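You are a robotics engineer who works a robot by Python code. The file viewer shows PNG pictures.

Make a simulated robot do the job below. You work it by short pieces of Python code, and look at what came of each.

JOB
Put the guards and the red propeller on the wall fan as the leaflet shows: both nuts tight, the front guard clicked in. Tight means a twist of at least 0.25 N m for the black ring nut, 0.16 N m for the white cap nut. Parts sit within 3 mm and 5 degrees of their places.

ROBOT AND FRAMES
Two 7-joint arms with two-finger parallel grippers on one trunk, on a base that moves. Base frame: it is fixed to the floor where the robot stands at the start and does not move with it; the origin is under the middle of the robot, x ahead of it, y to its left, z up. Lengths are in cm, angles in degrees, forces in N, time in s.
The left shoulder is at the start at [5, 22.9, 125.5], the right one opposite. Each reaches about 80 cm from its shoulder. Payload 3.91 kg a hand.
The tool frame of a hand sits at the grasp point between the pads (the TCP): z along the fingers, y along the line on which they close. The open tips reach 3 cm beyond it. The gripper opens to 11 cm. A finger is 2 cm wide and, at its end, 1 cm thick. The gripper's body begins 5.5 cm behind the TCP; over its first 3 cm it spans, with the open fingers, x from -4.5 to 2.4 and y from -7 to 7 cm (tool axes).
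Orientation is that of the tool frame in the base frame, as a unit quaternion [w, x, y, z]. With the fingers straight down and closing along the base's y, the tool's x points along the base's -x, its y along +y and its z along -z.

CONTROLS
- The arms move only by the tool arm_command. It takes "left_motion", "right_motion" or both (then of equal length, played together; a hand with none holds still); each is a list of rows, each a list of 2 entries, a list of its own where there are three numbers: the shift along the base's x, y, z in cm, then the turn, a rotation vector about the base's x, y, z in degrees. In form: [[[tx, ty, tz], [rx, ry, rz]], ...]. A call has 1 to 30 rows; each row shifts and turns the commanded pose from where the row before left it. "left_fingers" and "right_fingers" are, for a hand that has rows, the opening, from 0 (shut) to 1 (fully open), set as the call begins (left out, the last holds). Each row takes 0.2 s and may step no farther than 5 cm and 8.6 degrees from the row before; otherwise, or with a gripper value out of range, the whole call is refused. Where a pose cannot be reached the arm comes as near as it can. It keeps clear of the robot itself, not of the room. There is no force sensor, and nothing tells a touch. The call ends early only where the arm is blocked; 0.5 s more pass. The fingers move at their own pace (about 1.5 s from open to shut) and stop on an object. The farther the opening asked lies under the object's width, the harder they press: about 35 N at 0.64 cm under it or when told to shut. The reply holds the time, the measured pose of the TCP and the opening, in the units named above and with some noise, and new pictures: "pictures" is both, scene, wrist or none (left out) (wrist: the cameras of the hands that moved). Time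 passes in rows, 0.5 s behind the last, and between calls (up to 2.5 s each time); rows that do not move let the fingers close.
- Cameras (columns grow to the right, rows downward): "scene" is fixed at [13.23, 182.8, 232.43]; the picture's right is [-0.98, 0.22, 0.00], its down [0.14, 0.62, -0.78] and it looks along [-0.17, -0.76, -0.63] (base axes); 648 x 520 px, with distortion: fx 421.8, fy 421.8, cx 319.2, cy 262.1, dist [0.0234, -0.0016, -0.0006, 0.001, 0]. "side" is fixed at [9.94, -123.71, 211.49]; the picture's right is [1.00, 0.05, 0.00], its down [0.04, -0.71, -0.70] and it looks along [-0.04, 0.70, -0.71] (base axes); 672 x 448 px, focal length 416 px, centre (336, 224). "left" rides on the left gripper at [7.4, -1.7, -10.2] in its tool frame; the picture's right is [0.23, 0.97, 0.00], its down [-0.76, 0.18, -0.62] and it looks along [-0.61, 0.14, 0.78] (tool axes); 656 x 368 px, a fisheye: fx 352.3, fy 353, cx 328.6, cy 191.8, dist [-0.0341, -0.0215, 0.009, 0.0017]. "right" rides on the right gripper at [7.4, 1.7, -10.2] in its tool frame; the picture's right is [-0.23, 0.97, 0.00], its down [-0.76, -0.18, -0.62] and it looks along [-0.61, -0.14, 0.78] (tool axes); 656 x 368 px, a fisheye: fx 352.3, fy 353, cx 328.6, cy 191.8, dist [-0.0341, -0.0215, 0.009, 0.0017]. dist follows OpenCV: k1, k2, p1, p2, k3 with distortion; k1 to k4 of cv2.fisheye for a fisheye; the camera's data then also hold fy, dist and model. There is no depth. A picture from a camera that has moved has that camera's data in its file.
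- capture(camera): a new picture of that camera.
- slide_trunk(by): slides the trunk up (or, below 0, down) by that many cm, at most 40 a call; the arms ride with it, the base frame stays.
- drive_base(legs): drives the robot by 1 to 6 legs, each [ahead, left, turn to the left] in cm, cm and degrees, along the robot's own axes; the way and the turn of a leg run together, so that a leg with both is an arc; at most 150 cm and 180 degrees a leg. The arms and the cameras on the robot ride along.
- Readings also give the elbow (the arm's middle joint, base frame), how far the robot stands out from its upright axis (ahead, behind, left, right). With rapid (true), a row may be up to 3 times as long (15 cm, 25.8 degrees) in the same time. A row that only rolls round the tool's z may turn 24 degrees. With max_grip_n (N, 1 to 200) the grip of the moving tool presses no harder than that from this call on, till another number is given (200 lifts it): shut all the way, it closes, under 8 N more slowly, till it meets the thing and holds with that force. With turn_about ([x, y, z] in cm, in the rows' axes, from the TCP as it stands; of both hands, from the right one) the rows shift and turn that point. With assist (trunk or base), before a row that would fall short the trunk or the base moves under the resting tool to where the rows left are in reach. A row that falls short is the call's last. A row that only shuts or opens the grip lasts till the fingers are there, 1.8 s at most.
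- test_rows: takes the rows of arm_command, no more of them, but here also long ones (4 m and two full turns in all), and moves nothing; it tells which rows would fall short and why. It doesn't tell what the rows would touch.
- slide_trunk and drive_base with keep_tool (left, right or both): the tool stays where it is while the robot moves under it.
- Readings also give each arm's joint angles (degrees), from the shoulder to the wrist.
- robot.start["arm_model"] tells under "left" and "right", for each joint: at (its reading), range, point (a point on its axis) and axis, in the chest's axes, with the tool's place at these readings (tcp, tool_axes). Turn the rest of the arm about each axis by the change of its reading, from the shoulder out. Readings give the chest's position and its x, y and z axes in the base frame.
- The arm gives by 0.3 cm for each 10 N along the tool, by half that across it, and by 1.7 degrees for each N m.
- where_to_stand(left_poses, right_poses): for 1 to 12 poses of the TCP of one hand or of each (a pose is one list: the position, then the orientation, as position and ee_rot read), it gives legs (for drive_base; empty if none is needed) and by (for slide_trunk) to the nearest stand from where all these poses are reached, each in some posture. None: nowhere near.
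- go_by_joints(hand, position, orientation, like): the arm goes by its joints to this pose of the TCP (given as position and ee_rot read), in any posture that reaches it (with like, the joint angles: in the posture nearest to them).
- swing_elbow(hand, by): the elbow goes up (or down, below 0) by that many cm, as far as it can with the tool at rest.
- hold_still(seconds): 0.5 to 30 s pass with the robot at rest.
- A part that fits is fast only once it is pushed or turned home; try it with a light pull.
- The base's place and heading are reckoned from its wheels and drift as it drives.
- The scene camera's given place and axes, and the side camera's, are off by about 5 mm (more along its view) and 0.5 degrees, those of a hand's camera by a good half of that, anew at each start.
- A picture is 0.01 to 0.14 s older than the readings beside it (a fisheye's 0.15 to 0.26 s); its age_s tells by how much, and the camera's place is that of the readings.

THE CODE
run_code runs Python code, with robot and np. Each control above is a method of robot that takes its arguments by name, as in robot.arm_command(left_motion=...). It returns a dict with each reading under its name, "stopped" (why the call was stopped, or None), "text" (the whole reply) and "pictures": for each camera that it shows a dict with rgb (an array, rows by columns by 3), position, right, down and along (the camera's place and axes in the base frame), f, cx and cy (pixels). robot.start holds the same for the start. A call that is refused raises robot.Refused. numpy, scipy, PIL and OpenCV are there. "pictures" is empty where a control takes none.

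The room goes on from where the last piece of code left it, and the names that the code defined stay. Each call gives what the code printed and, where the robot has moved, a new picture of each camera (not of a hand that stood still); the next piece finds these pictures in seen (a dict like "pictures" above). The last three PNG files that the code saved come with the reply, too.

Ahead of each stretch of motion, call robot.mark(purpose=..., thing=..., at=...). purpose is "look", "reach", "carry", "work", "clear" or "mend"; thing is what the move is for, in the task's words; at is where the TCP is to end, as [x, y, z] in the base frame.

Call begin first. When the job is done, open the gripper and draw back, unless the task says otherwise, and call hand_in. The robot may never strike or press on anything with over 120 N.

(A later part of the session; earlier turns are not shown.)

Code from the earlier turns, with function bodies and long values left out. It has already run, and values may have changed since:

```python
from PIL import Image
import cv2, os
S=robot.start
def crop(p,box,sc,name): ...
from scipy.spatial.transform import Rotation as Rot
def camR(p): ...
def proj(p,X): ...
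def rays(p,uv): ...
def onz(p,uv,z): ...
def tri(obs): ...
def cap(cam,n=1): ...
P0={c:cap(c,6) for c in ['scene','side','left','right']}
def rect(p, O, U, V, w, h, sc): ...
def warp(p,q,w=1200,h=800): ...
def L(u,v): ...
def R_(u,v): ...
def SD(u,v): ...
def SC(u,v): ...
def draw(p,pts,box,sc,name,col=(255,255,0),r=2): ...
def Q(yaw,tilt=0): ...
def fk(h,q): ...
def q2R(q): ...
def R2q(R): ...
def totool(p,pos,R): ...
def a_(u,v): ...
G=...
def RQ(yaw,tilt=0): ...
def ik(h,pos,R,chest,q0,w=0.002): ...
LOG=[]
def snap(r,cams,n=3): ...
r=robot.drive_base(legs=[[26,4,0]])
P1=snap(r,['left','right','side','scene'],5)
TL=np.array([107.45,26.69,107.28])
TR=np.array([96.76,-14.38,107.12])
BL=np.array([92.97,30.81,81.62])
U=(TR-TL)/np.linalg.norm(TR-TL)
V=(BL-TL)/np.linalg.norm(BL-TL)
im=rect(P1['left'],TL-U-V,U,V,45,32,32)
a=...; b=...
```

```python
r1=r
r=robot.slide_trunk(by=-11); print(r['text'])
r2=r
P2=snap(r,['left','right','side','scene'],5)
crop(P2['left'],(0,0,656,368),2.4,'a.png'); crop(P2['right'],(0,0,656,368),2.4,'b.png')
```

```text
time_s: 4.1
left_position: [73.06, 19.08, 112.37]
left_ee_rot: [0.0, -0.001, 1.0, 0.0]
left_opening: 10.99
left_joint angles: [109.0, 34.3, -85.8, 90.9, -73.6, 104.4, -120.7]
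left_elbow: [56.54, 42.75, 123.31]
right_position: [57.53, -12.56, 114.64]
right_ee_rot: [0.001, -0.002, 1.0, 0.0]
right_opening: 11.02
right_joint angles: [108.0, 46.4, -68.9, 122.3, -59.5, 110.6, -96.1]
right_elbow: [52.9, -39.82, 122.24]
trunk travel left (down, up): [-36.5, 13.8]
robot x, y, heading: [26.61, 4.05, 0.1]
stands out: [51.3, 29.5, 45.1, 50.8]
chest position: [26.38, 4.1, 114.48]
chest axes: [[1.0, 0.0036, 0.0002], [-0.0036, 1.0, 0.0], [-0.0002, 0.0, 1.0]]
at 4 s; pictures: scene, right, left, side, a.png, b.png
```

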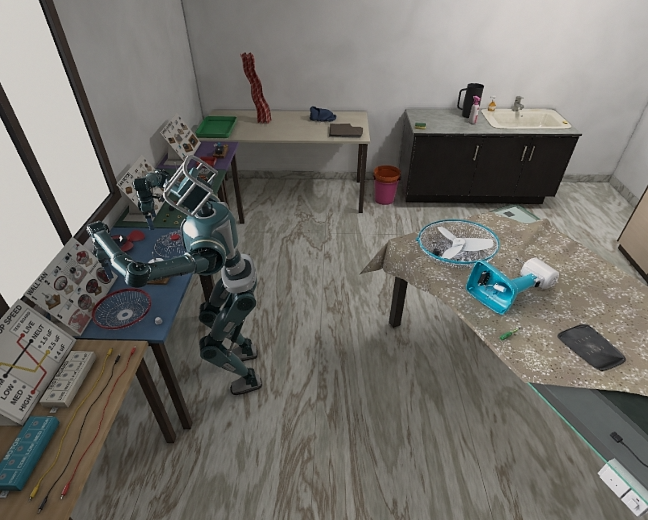

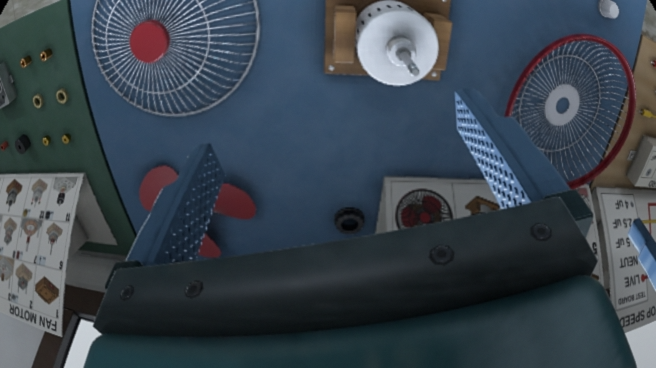

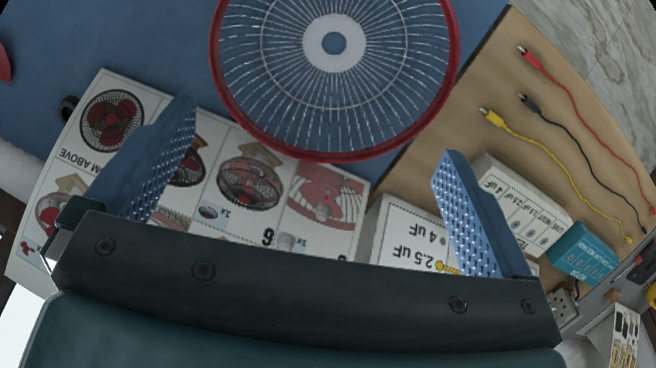

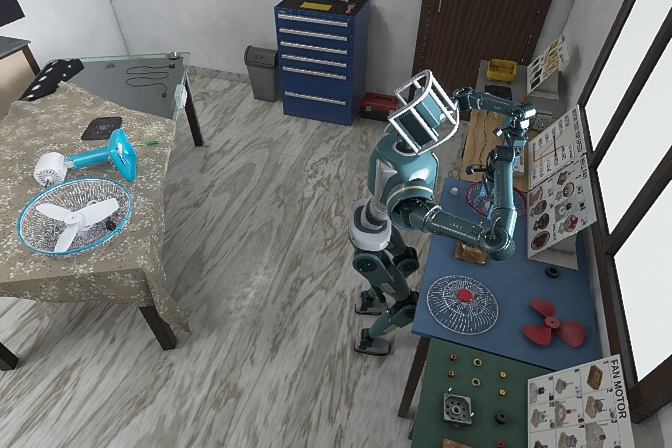

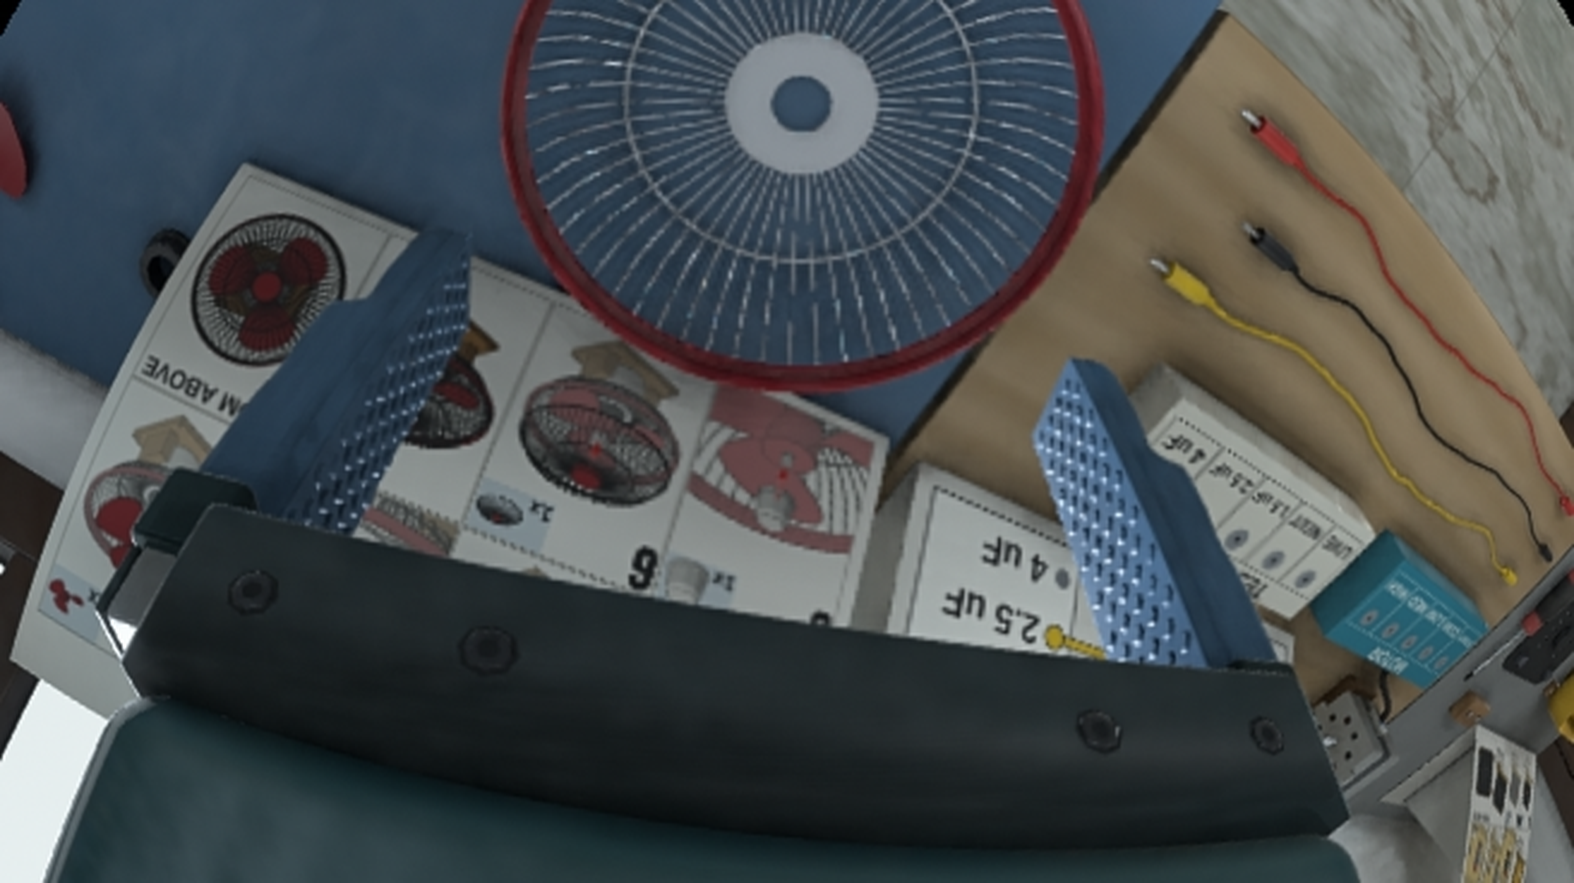

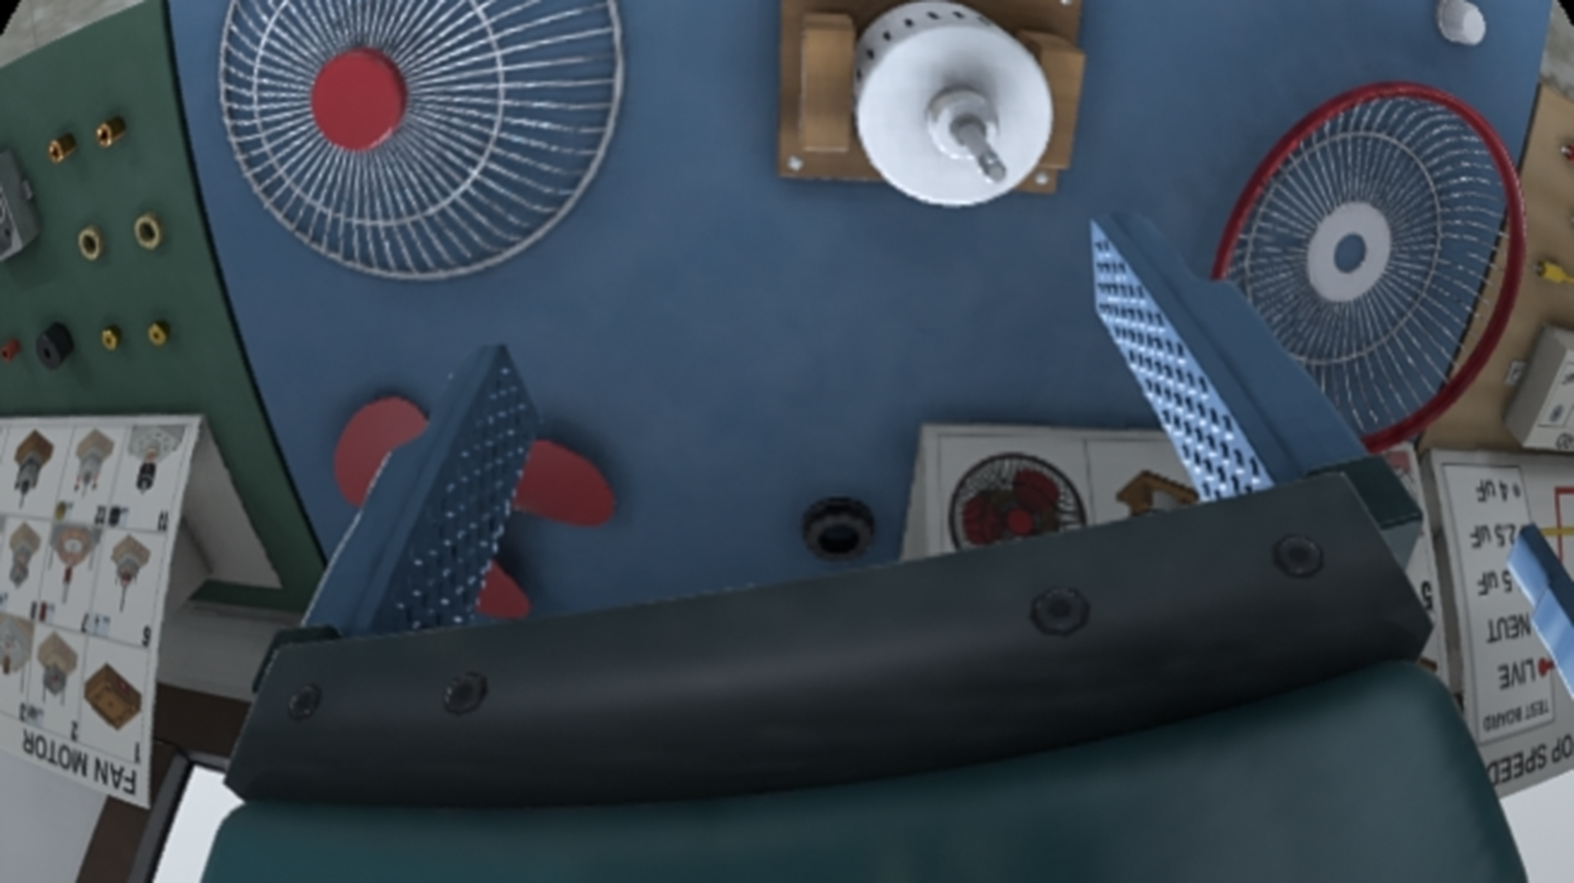

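```python
from scipy.sparse import lil_matrix
from scipy.ndimage import map_coordinates, gaussian_filter
NOM={}
for h,sg in (('left',1),('right',-1)):
    ts=[totool(PP[h],PP[h]['tcp'],PP[h]['R']) for PP in (P0,P1,P2)]
    print(h,[t['position'] for t in ts])
    M=np.array([[sg*0.2274,0.9738,0],[-0.7614,sg*0.1778,-0.6235],[-0.6072,sg*0.1416,0.7818]])
    NOM[h]=(np.array([7.4,-1.7*sg,-10.2]),Rot.from_matrix(M).as_matrix())
def rv(v): return cv2.Rodrigues(np.radians(np.array(v,float)))[0]
def fuse(r,h,p=None):
    ps=[np.array(r[h+'_position'])]; Rs=[q2R(r[h+'_ee_rot'])]
    pf,Rf,_=fk(h,r[h+'_joint angles']); C=Rot.from_matrix(np.array(r['chest axes']).T).as_matrix()
    if p is not None:
        Rc=camR(p).T@NOM[h][1]; Rs.append(Rc); ps.append(p['position']-Rc@NOM[h][0])
    return np.mean(ps,0),Rot.from_matrix(Rs).mean().as_matrix(),(C@pf+r['chest position'],C@Rf,ps)
VW={}; PAR={}; PRI={}; OBS=[]
def addpar(n,v,s=None,m=None):
    PAR[n]=np.atleast_1d(np.array(v,float))
    if s is not None: PRI[n]=(PAR[n].copy() if m is None else np.atleast_1d(np.array(m,float)),np.ones(len(PAR[n]))*np.array(s,float))
    elif n in PRI: del PRI[n]
for h in ('left','right'): addpar('he_'+h,np.zeros(6),[.3]*3+[.35]*3)
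addpar('stand0',np.zeros(3),[.5,.5,.4])
def addview(n,p,r=None,stand=1):
    v=dict(p); v['stand']=stand; v['name']=n
    if p['cam'] in ('left','right'):
        v['tcp'],v['R'],x=fuse(r,p['cam'],p); v['fk']=x; v['r']={k:a for k,a in r.items() if k!='pictures'}
        addpar('v_'+n,np.zeros(6),[.06]*3+[.07]*3)
    elif 'v_'+p['cam'] not in PAR: addpar('v_'+p['cam'],np.zeros(6),[.7]*3+[.5]*3)
    VW[n]=v; return v
def toolpose(n,P=None):
    P=P or PAR; v=VW[n]; d=P['v_'+n]; t=v['tcp']+d[:3]; R=rv(d[3:])@v['R']
    if v['stand']==0:
        s=P['stand0']; Z=rv([0,0,s[2]]); t=Z@t+[s[0],s[1],0]; R=Z@R
    return t,R
def toolcam(h,P=None):
    P=P or PAR; e=P['he_'+h]; M=NOM[h][1]@rv(e[3:]).T
    return dict(position=NOM[h][0]+e[:3],right=M[0],down=M[1],along=M[2],f=352.3,fy=353.,cx=328.6,cy=191.8,dist=np.array([-0.0341,-0.0215,0.009,0.0017]),model='fisheye')
def cam(n,P=None):
    P=P or PAR
    if n in ('Tleft','Tright'): return toolcam(n[1:],P)
    v=VW[n]
    if v['cam'] in ('left','right'):
        t,R=toolpose(n,P); o=toolcam(v['cam'],P); o['position']=t+R@o['position']
        for k in ('right','down','along'): o[k]=R@o[k]
    else:
        d=P['v_'+v['cam']]; o=dict(v); o['position']=v['position']+d[:3]; Z=rv(d[3:])
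        for k in ('right','down','along'): o[k]=Z@v[k]
    o['rgb']=v['rgb']; return o
def camdeps(n):
    if n in ('Tleft','Tright'): return ['he_'+n[1:]]
    v=VW[n]
    if v['cam'] in ('left','right'): return ['he_'+v['cam'],'v_'+n]+(['stand0'] if v['stand']==0 else [])
    return ['v_'+v['cam']]
# an observation block: dict(tag, deps, fun(P)->residuals)
def obs_pt(n,name,uv,s=0.5,f=None,deps=None):
    uv=np.array(uv,float); f=f or (lambda P:P[name])
    OBS.append(dict(tag=(n,name),deps=camdeps(n)+(deps if deps is not None else [name]),fun=lambda P:(proj(cam(n,P),f(P))[0]-uv)/s,s=s))
def solve(free=None,iters=12,verbose=True):
    names=[k for k in PAR if (free is None or k in free)]
    blocks=[b for b in OBS if any(d in names for d in b['deps'])]
    used=set(d for b in blocks for d in b['deps']); names=[k for k in names if k in used]
    ix={}; o=0
    for k in names: ix[k]=np.arange(o,o+len(PAR[k])); o+=len(PAR[k])
    for it in range(iters):
        H=np.eye(o)*1e-4; g=np.zeros(o)
        for b in blocks:
            r0=b['fun'](PAR); ds=[d for d in dict.fromkeys(b['deps']) if d in ix]; J=[]
            for d in ds:
                for j in range(len(PAR[d])):
                    PAR[d][j]+=1e-4; J.append((b['fun'](PAR)-r0)/1e-4); PAR[d][j]-=1e-4
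            J=np.array(J).T; w=1/(1+(r0/b.get('c',2.5))**2) if it>2 else 1/np.sqrt(1+(r0/b.get('c',2.5))**2); ii=np.concatenate([ix[d] for d in ds])
            H[np.ix_(ii,ii)]+=J.T@(J*w[:,None]); g[ii]+=J.T@(w*r0)
        for k in names:
            if k in PRI: m,s=PRI[k]; H[ix[k],ix[k]]+=1/s**2; g[ix[k]]+=(PAR[k]-m)/s**2
        dx=-np.linalg.solve(H,g)
        for k in names: PAR[k]+=dx[ix[k]]
        if it>3 and np.abs(dx).max()<1e-3: break
    C=np.sqrt(np.diag(np.linalg.inv(H))); global SIG; SIG={k:C[ix[k]] for k in names}
    if verbose:
        for b in blocks:
            r0=b['fun'](PAR)
            if np.sqrt(np.mean(r0**2))>2.2*b.get('q',1): print('  big',b['tag'],round(float(np.sqrt(np.mean(r0**2))*b['s']),2))
def show(*ks):
    for k in ks: print(k,PAR[k],'+-',SIG.get(k))
for i,(PP,rr) in enumerate(((P0,S),(P1,r1),(P2,r2))):
    addview('L%d'%i,PP['left'],rr,min(i,1)); addview('R%d'%i,PP['right'],rr,min(i,1))
addview('side',P0['side']); addview('scene',P0['scene'])
MP={'L0':dict(sn_=(360,85),snp=(534,153),sfp=(486,282),tip=(319,288),capt=(958,264),rh=(769,421),pt=(93,381),cnp=(1113,261),BR=(409,437),bdg=(91,80),fa=(419,523)),
'R0':dict(sn_=(939,311),sf_=(923,426),tip=(1063,505),capt=(1398,296),bdg=(632,388),cn_=(411,158),cnp=(1476,246),g1=(399,425),g2=(332,424)),
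'L1':dict(pt=(24,109),BR=(331,111),BL=(872,346),TR=(105,512),rh=(798,63),fa=(353,208),yd=(1022,523),gd=(1029,474)),
'R1':dict(sf_=(795,113),sfp=(999,125),tip=(943,97),rh=(1276,190),BR=(906,340),fa=(990,420),bdg=(438,54),g1=(228,172),g2=(168,184),yd=(1470,457),gd=(1461,415),rn=(832,441)),
'L2':dict(BR=(245,164),BL=(889,441),TR=(11,660),rh=(801,104),fa=(267,289),yd=(1054,636),gd=(1062,578)),
'R2':dict(sf_=(795,163),sfp=(1042,179),tip=(997,175),rh=(1350,253),BR=(922,425),fa=(1019,522),bdg=(357,102),capt=(1467,26),g1=(147,231),g2=(90,243),rn=(839,537))}
O2={}
for n,d in MP.items():
    for k,uv in d.items(): O2.setdefault(k,[]).append((n,a_(*uv)))
for k,uv in dict(sn_=(238,582),snp=(255,467),sf_=(368,612),tip=(357,412),capt=(224,250),bdg=(276,774),rh=(415,332),pt=(713,909),cn_=(10,955),cnp=(178,188),BR=(588,592),TR=(935,405),TL=(880,65),BL=(590,258),g1=(339,1110),rn=(712,655)).items(): O2.setdefault(k,[]).append(('side',SD(*uv)[1]))
for k,uv in dict(tip=(856,316),capt=(890,715),bdg=(990,219),rh=(689,689),pt=(693,231),cnp=(920,845),BR=(648,458),TR=(378,222),TL=(85,570),BL=(420,818),yd=(229,913),gd=(277,942)).items(): O2.setdefault(k,[]).append(('scene',SC(*uv)[1]))
for k,o in O2.items():
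    addpar(k,tri([(cam(n),uv) for n,uv in o])[0])
    for n,uv in o: obs_pt(n,k,uv,0.5)
# gripper features, mirror-symmetric
addpar('gs_out',[1.6,5.2,-5.9]); addpar('gs_in',[1.6,2.8,-5.9]); addpar('gtip',[1,-1,0,3],[.1,.1,.05,.1])
for h,i in (('left',0),('right',1)):
    for k,nm,sg in (('s1','gs_out',-1),('s2','gs_in',-1),('s3','gs_in',1),('s4','gs_out',1)):
        obs_pt('T'+h,nm,a_(*G[k][i]),0.5,f=lambda P,nm=nm,sg=sg:P[nm]*[1,sg,1])
    for k,j,sg in (('tip+ near',0,1),('tip+ far',1,1),('tip- near',0,-1)):
        obs_pt('T'+h,'gtip',a_(*G[k][i]),0.8,f=lambda P,j=j,sg=sg:np.array([P['gtip'][j],sg*(5.5+P['gtip'][2]),P['gtip'][3]]))
solve(); show(*PAR)
```

```text
left [array([  7.49,  -1.73, -10.27]), array([  7.3 ,  -1.96, -10.29]), array([  7.57,  -1.77, -10.07])]
right [array([  7.17,   1.66, -10.25]), array([  7.14,   1.79, -10.25]), array([  7.26,   1.81, -10.37])]
  big ('L0', 'BR') 7.84
  big ('side', 'BL') 1.23
he_left [-0.07  0.24  0.23 -0.22  0.3  -0.34] +- [0.09 0.03 0.12 0.08 0.16 0.1 ]
he_right [-0.17 -0.06 -0.08  0.18 -0.06  0.32] +- [0.09 0.03 0.13 0.07 0.14 0.08]
stand0 [ 0.01 -0.28  0.25] +- [0.1  0.14 0.1 ]
v_L0 [-0.01 -0.03 -0.04 -0.    0.   -0.02] +- [0.06 0.06 0.05 0.06 0.06 0.06]
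v_R0 [ 0.01  0.02  0.   -0.02 -0.01  0.03] +- [0.06 0.06 0.05 0.06 0.06 0.06]
v_L1 [-0.04  0.03  0.05  0.01  0.02 -0.01] +- [0.05 0.05 0.05 0.06 0.06 0.06]
v_R1 [ 0.01  0.03  0.01  0.04  0.01 -0.02] +- [0.05 0.05 0.05 0.06 0.06 0.05]
v_L2 [ 0.05  0.01 -0.04  0.02 -0.01  0.04] +- [0.05 0.05 0.05 0.06 0.06 0.06]
v_R2 [-0.02 -0.07  0.01 -0.   -0.   -0.04] +- [0.05 0.05 0.05 0.06 0.06 0.06]
v_side [ 0.7   1.11  0.09  0.   -0.26  0.02] +- [0.49 0.48 0.53 0.16 0.22 0.12]
v_scene [ 0.05  0.08  0.37 -0.02 -0.06  0.11] +- [0.6  0.58 0.61 0.14 0.2  0.13]
sn_ [ 54.25 -11.43  82.96] +- [0.16 0.1  0.25]
snp [57.52  1.42 83.13] +- [0.17 0.11 0.32]
sfp [67.49 -1.17 82.79] +- [0.17 0.08 0.28]
tip [60.86 -6.33 97.96] +- [0.12 0.06 0.19]
capt [58.94 29.49 83.49] +- [0.15 0.15 0.25]
rh [75.32 20.65 81.85] +- [0.15 0.09 0.22]
pt [ 82.   -41.35  85.09] +- [0.2  0.19 0.24]
cnp [56.29 41.25 81.22] +- [0.17 0.18 0.27]
BR [82.93 -9.99 81.98] +- [0.17 0.09 0.22]
bdg [ 52.85 -33.34  87.54] +- [0.13 0.12 0.22]
fa [87.48 -5.13 87.51] +- [0.17 0.09 0.21]
sf_ [ 64.04 -14.01  83.04] +- [0.16 0.08 0.29]
cn_ [ 33.48 -45.41  81.21] +- [0.17 0.18 0.31]
g1 [ 54.13 -56.48  82.67] +- [0.16 0.19 0.24]
g2 [ 52.35 -63.3   82.6 ] +- [0.18 0.36 0.37]
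BL [93.61 30.61 82.05] +- [0.22 0.14 0.3 ]
TR [ 97.31 -13.71 108.03] +- [0.19 0.16 0.19]
yd [101.43  43.99  88.71] +- [0.22 0.18 0.24]
gd [99.34 44.45 85.32] +- [0.22 0.18 0.25]
rn [ 90.06 -17.01  83.26] +- [0.26 0.11 0.31]
TL [107.92  27.16 108.17] +- [0.26 0.29 0.29]
gs_out [ 2.22  4.59 -6.22] +- [0.1  0.07 0.12]
gs_in [ 2.21  2.52 -6.22] +- [0.1  0.04 0.12]
gtip [ 0.96 -0.92  0.02  2.99] +- [0.07 0.07 0.04 0.09]
at 4 s; pictures: none, as the robot has not moved
```

```python
OBS[:]=[b for b in OBS if b['tag']!=('L0','BR')]
def circ(c,r,a=None,tilt=None):
    a=np.radians(np.arange(0,360,3) if a is None else np.array(a,float))
    X=np.stack([r*np.cos(a),r*np.sin(a),0*a],1)
    if tilt is not None: X=X@rv([tilt[0],tilt[1],0]).T
    return X+np.array(c)
def over(p,curves,box=None,sc=4,gain=1.,pts=None,pad=12):
    if isinstance(p,str): p=cam(p)
    if box is None:
        uv=np.vstack([proj(p,c) for c in curves]); H,W=p['rgb'].shape[:2]
        box=(max(0,int(uv[:,0].min()-pad)),max(0,int(uv[:,1].min()-pad)),min(W,int(uv[:,0].max()+pad)),min(H,int(uv[:,1].max()+pad)))
    if sc>50: sc=sc/max(box[2]-box[0],box[3]-box[1])
    w,h=int((box[2]-box[0])*sc),int((box[3]-box[1])*sc)
    im=np.array(Image.fromarray(np.clip(p['rgb']*float(gain),0,255).astype(np.uint8)).crop(box).resize((w,h),Image.BICUBIC))
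    sx,sy=w/(box[2]-box[0]),h/(box[3]-box[1])
    cols=[(255,255,0),(0,255,0),(0,255,255),(255,0,255),(255,128,0),(255,255,255)]
    for i,c in enumerate(curves):
        for u,v in proj(p,c): cv2.circle(im,(int(round((u+.5-box[0])*sx-.5)),int(round((v+.5-box[1])*sy-.5))),1,cols[i%6],-1)
    if pts is not None:
        for u,v in pts: cv2.circle(im,(int(round((u+.5-box[0])*sx-.5)),int(round((v+.5-box[1])*sy-.5))),2,(255,0,0),-1)
    return im
def mosaic(ims,name,nc=2):
    h=max(i.shape[0] for i in ims); w=max(i.shape[1] for i in ims); nr=(len(ims)+nc-1)//nc
    M=np.zeros((h*nr,w*nc,3),np.uint8)
    for k,i in enumerate(ims): M[k//nc*h:k//nc*h+i.shape[0],k%nc*w:k%nc*w+i.shape[1]]=i
    Image.fromarray(M).save(name)
c=PAR['rh']
cv=[circ(c,1.3),circ(c,3.4),circ([c[0],c[1],88.5],13.4)]
mosaic([over(n,cv,sc=750) for n in ('L0','L2','R1','side')],'a.png')
crop(P2['left'],(200,0,340,170),8,'b.png')
a=np.array(crop(P0['left'],(235,110,410,255),5,'c.png')); b=np.array(crop(P0['scene'],(85,280,160,335),11,'c.png')); mosaic([a,b],'c.png')
```

```text
at 4 s; pictures: a.png, b.png, c.png
```

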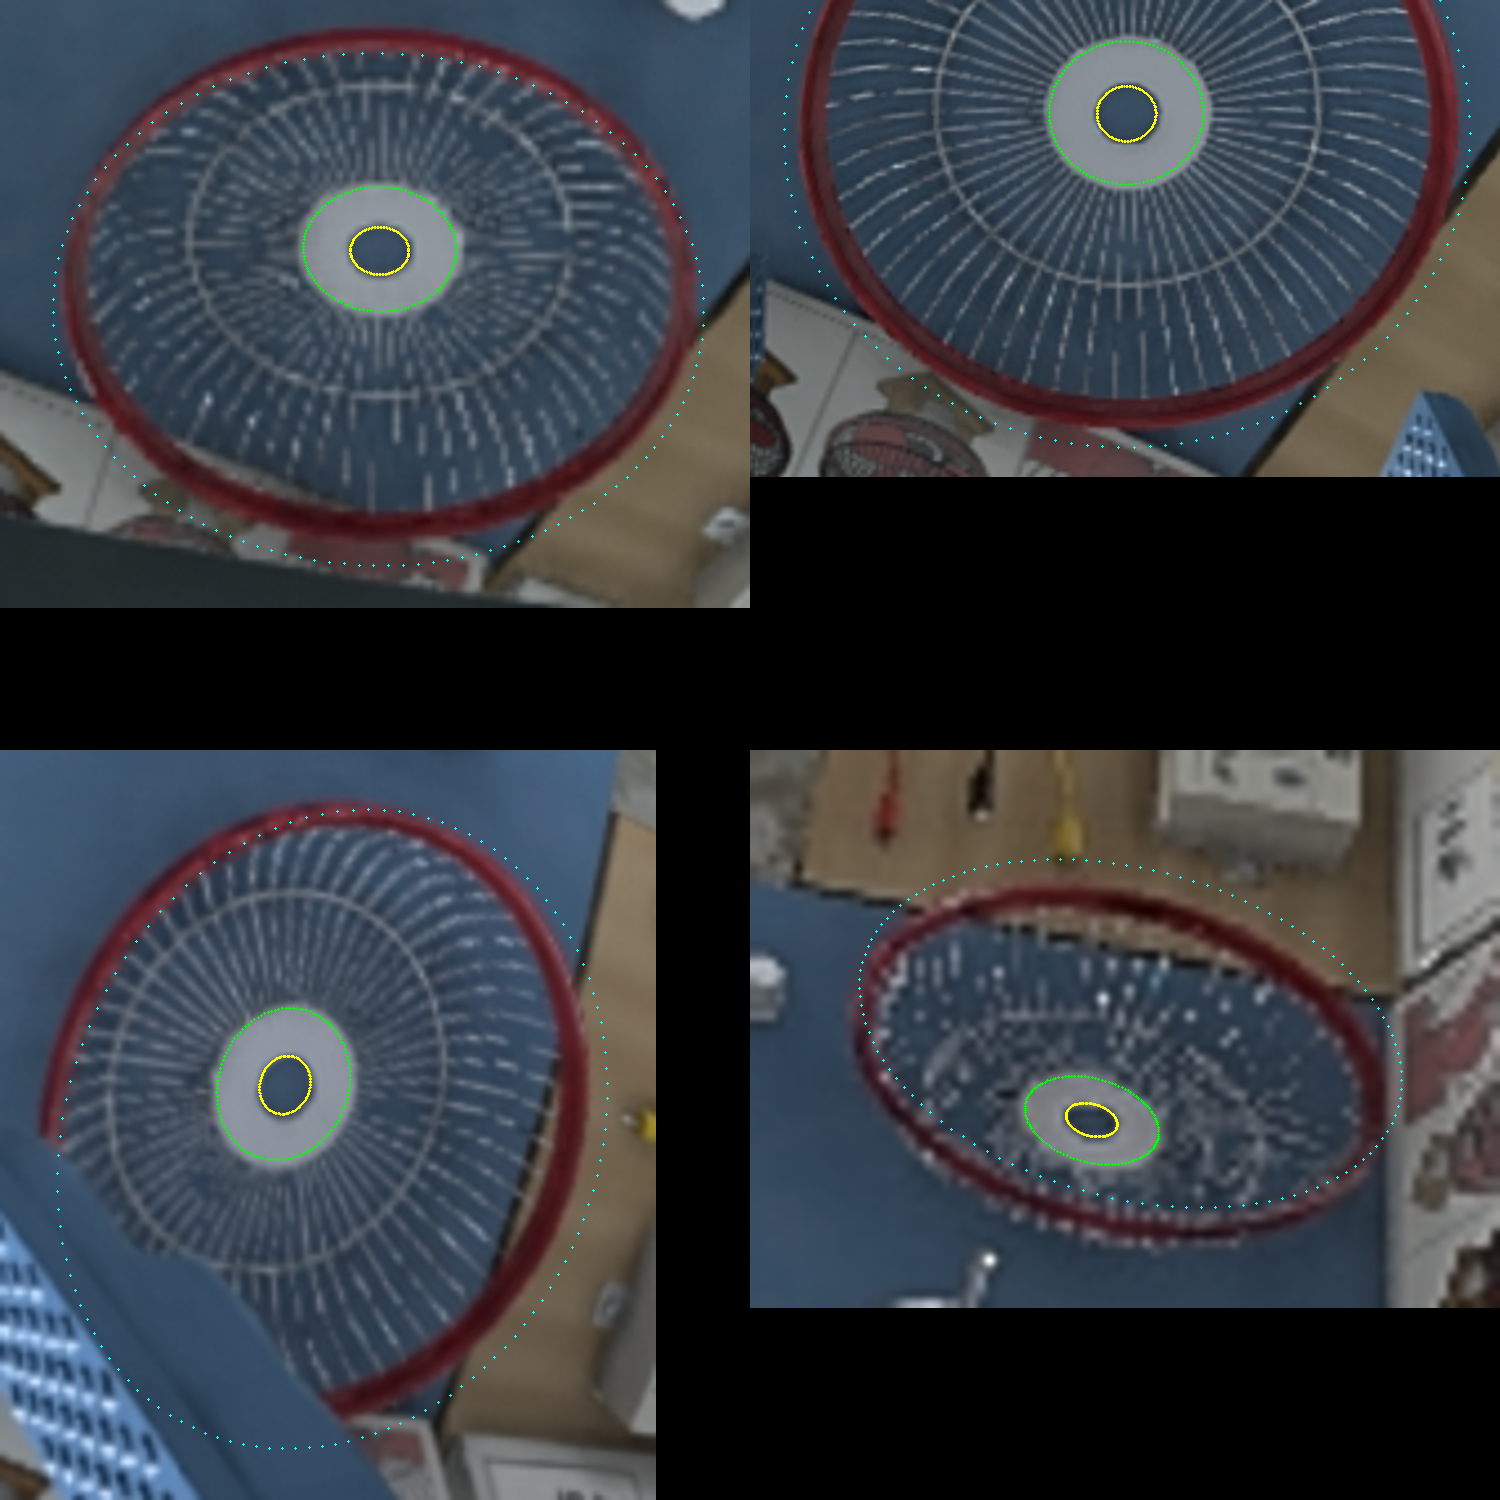

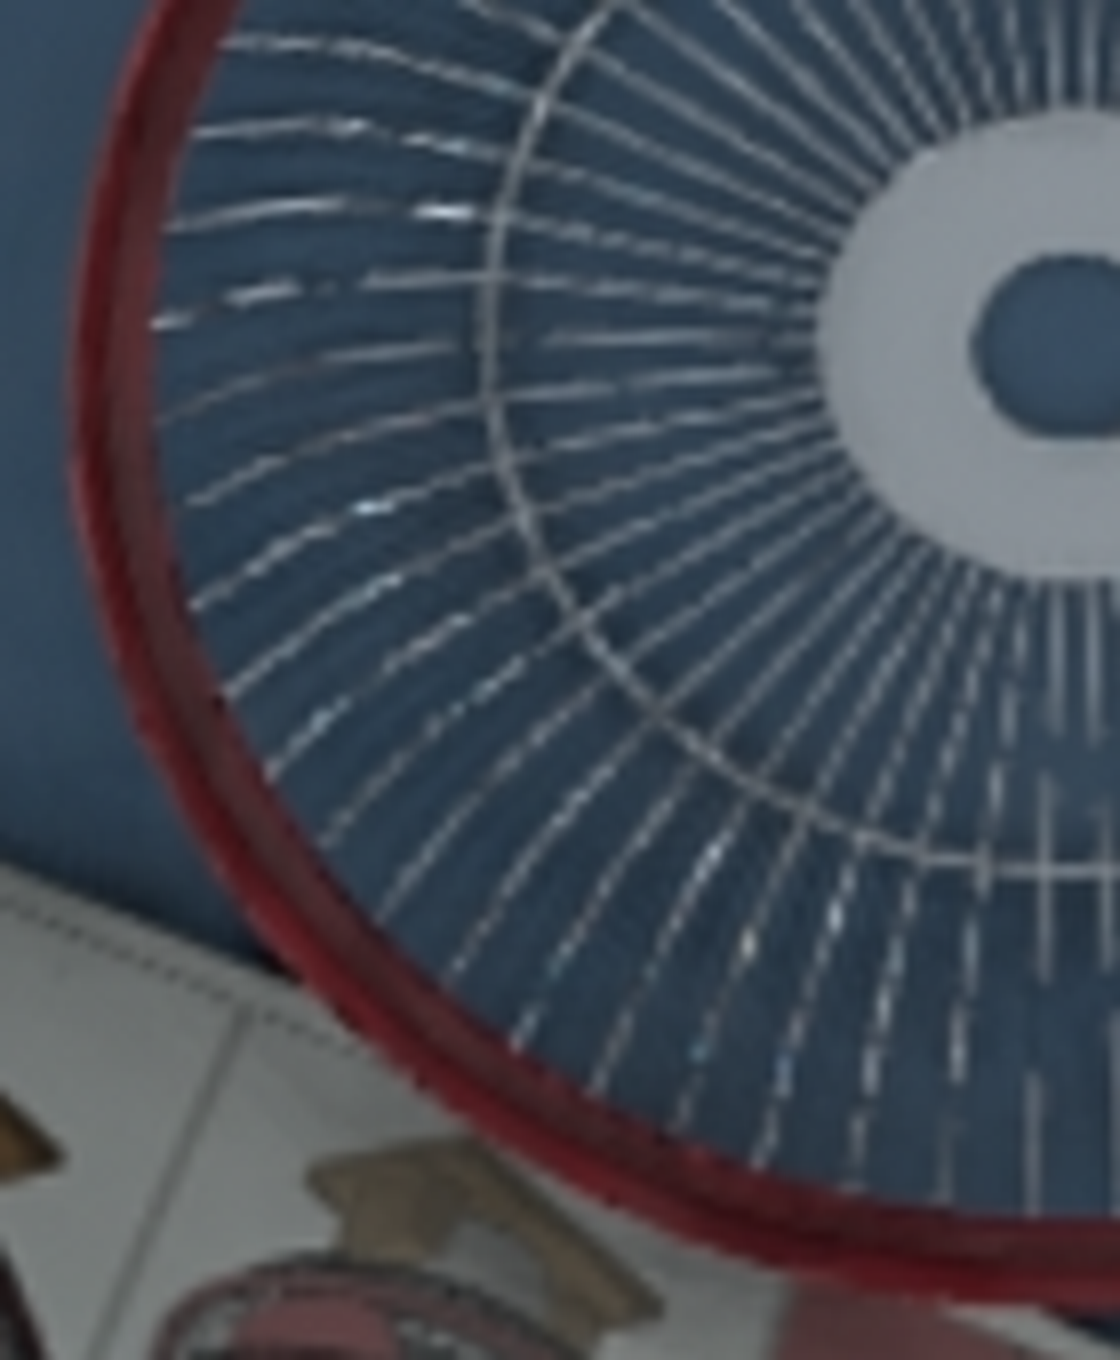

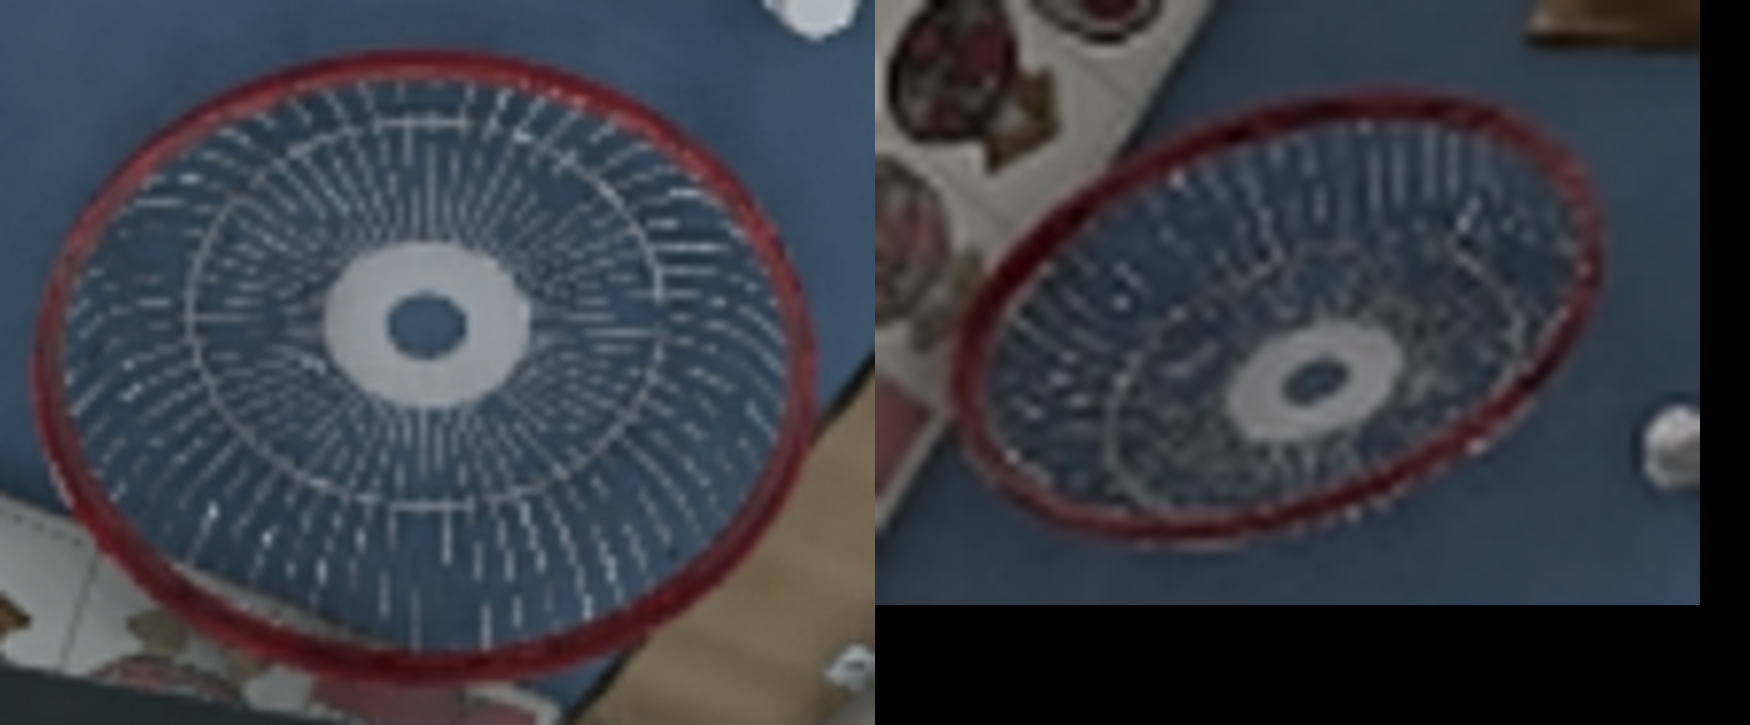

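```python
def gmask(h,opening=11):
    m=np.zeros((368,656),np.uint8)
    if h=='left': body=[(0,883),(95,600),(130,520),(175,465),(250,478),(262,505),(700,590),(1290,660),(1360,830),(1420,883)]
    else: body=[(180,883),(225,780),(275,630),(340,625),(800,575),(1305,470),(1385,455),(1425,520),(1440,630),(1540,883)]
    cv2.fillPoly(m,[np.int32(np.array(body)/2.4)],1)
    tc=toolcam(h)
    for sg in (1,-1):
        y=opening/2
        for z0,z1,t0,t1 in ((3,0,1.0,1.3),(0,-5.5,1.7,1.9)):
            pts=[[x,sg*(y+dy),z] for x in (-1.05,1.05) for z,t in ((z0,t0),(z1,t1)) for dy in (0,t)]
            cv2.fillConvexPoly(m,cv2.convexHull(np.int32(proj(tc,pts))),1)
    return cv2.dilate(m,np.ones((7,7),np.uint8))
def chan(rgb,kind):
    a=rgb.astype(float); R,Gc,B=a[...,0],a[...,1],a[...,2]
    if kind=='red': return R-(Gc+B)/2
    if kind=='lum': return (R+Gc+B)/3
    if kind=='R': return R
    if kind=='G': return Gc
    if kind=='B': return B
def edges(n,curve,kind,sign,w=3,thr=2.,mask=True,ridge=False):
    # curve(P,dr) -> points; sign=+1: the channel rises toward growing dr
    p=cam(n); uv=proj(p,curve(PAR,0)); nn=normals(p,curve)
    I=gaussian_filter(chan(p['rgb'],kind),0.5); s=np.arange(-w-1,w+1.01,0.1)
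    tt=np.stack([-nn[:,1],nn[:,0]],1)
    V=np.mean([map_coordinates(I,[(uv[:,1,None]+k*tt[:,1,None]+nn[:,1,None]*s),(uv[:,0,None]+k*tt[:,0,None]+nn[:,0,None]*s)],order=3,mode='nearest') for k in (-.7,0,.7)],0)
    D=sign*(V[:,10:-10]-(V[:,20:]+V[:,:-20])/2) if ridge else sign*(V[:,15:-5]-V[:,5:-15]); ss=s[10:-10]; j=D.argmax(1)
    e=uv+nn*ss[j][:,None]; H,W=I.shape
    ok=(D.max(1)>thr)&(j>0)&(j<len(ss)-1)&(e[:,0]>2)&(e[:,0]<W-3)&(e[:,1]>2)&(e[:,1]<H-3)
    if mask and VW[n]['cam'] in ('left','right'):
        m=gmask(VW[n]['cam'],VW[n]['r'][VW[n]['cam']+'_opening']); ok&=m[np.clip(e[:,1].astype(int),0,H-1),np.clip(e[:,0].astype(int),0,W-1)]==0
    return e,nn,ok
def normals(p,curve):
    X=curve(PAR,0); uv=proj(p,X); t=proj(p,curve(PAR,0,0.01))-uv; t/=np.linalg.norm(t,axis=1,keepdims=True)
    nn=np.stack([-t[:,1],t[:,0]],1); o=proj(p,curve(PAR,0.01))-uv
    return nn*np.sign((nn*o).sum(1))[:,None]
EP={}
def obs_edge(n,tag,curve,deps,kind,sign,w=3,thr=2.,s=0.5,sel=None,mask=True,ridge=False):
    OBS[:]=[b for b in OBS if b['tag']!=(n,tag)]
    e,nn,ok=edges(n,curve,kind,sign,w,thr,mask,ridge)
    if sel is not None: ok&=sel(cam(n),curve(PAR,0))
    EP[(n,tag)]=e[ok]
    if ok.sum()<3: return
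    OBS.append(dict(tag=(n,tag),deps=camdeps(n)+deps,fun=lambda P:((proj(cam(n,P),curve(P,0)[ok])-e[ok])*nn[ok]).sum(1)/s,s=s,c=1.5))
def ccurve(cn,rn,N=36,tn=None):
    # cn: centre (x,y,z); rn: (radius, dz)
    a=np.arange(N)*360/N
    def f(P,dr,da=0):
        X=circ([0,0,P[rn][1]],P[rn][0]+dr,a+da)
        if tn: X=X@rv([P[tn][0],P[tn][1],0]).T
        return X+P[cn]
    return f
def facing(cn,sgn,th=0.):
    def sel(p,X):
        o=X-PAR[cn]; o[:,2]=0; o/=np.linalg.norm(o,axis=1,keepdims=True); d=p['position']-X; d/=np.linalg.norm(d,axis=1,keepdims=True)
        return sgn*(o*d).sum(1)>th
    return sel
addpar('RG',PAR['rh']); addpar('RGt',[0,0],1.)
addpar('rg_hole',[1.35,0],[1,.001]); addpar('rg_plate',[3.5,0],[1,.05]); addpar('rg_top',[13.3,5.3]); addpar('rg_bot',[13.3,4.3]); addpar('rg_in',[12.5,4.4]); addpar('rg_in2',[12.5,4.6]);addpar('rg_wire',[8.3,0.3])
def fit_rg(ns,w):
  for n in ns:
    d=['RG','RGt']; s=0.5 if n[0] in 'LR' else 0.8
    obs_edge(n,'rg_hole',ccurve('RG','rg_hole',16,'RGt'),d+['rg_hole'],'R',1,2,s=s)
    obs_edge(n,'rg_plate',ccurve('RG','rg_plate',20,'RGt'),d+['rg_plate'],'R',-1,2,s=s)
    obs_edge(n,'rg_wire',ccurve('RG','rg_wire',36,'RGt'),d+['rg_wire'],'R',1,w,s=s,ridge=True)
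    obs_edge(n,'rg_top',ccurve('RG','rg_top',48,'RGt'),d+['rg_top'],'red',-1,w,sel=facing('RG',-1,.05),s=s)
    obs_edge(n,'rg_bot',ccurve('RG','rg_bot',48,'RGt'),d+['rg_bot'],'red',-1,w,sel=facing('RG',1,.05),s=s)
    obs_edge(n,'rg_in',ccurve('RG','rg_in',48,'RGt'),d+['rg_in'],'red',1,w,sel=facing('RG',-1,.05),s=s)
    obs_edge(n,'rg_in2',ccurve('RG','rg_in2',48,'RGt'),d+['rg_in2'],'red',1,w,sel=facing('RG',1,.05),s=s)
rgk=['RG','RGt','rg_hole','rg_plate','rg_top','rg_bot','rg_in','rg_in2','rg_wire']
ns=['L0','L1','L2','R1','R2','side','scene']
for w in (6,3): fit_rg(ns,w); solve(rgk,verbose=False)
addpar('M',[60.8,-6.3,90.9]); addpar('m_top',[4.1,0],[1,.001])
def fit_m(ns,w):
    for n in ns: obs_edge(n,'m_top',ccurve('M','m_top',36),['M','m_top'],'B',-1,w,thr=6,s=.5 if n[0] in 'LR' else .8,sel=facing('M',-1,0.02))
for w in (5,2): fit_m(['L0','R0','R1','R2','side','scene'],w); solve(['M','m_top'],verbose=False)
solve(); show(*rgk,'M','m_top','tip','he_left','he_right','stand0')
cv=[ccurve('RG',k,90,'RGt')(PAR,0) for k in rgk[2:]]
mosaic([over(n,cv,sc=750) for n in ('L0','L2','R1','R2')],'a.png')
M=PAR['M']
cv=[circ(M,PAR['m_top'][0]),circ(M,1.2,range(0,360,10)),circ(M+[0,0,1.8],1.2,range(0,360,10)),circ(M+[0,0,2.3],.65,range(0,360,15)),circ([M[0],M[1],PAR['tip'][2]],.4,range(0,360,20))]
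mosaic([over(n,cv,sc=750,pad=4) for n in ('L0','R0','R1','R2')],'b.png')
```

```text
big ('side', 'BL') 1.59
  big ('R1', 'gd') 1.21
RG [75.29 20.63 81.96] +- [0.13 0.07 0.18]
RGt [0.09 0.19] +- [0.11 0.17]
rg_hole [ 1.44 -0.  ] +- [0.01 0.  ]
rg_plate [3.68 0.  ] +- [0.01 0.03]
rg_top [13.3   5.29] +- [0.04 0.04]
rg_bot [13.21  4.2 ] +- [0.05 0.08]
rg_in [12.39  4.17] +- [0.03 0.04]
rg_in2 [12.43  4.71] +- [0.04 0.08]
rg_wire [8.48 0.11] +- [0.02 0.03]
M [60.79 -6.31 90.63] +- [0.11 0.05 0.18]
m_top [ 4.17 -0.  ] +- [0.02 0.  ]
tip [60.84 -6.35 98.  ] +- [0.11 0.06 0.18]
he_left [-0.05  0.23  0.2  -0.2   0.29 -0.32] +- [0.09 0.03 0.12 0.08 0.13 0.1 ]
he_right [-0.16 -0.04 -0.11  0.23 -0.01  0.34] +- [0.09 0.03 0.12 0.07 0.11 0.08]
stand0 [-0.02 -0.22  0.2 ] +- [0.08 0.12 0.09]
at 4 s; pictures: a.png, b.png
```

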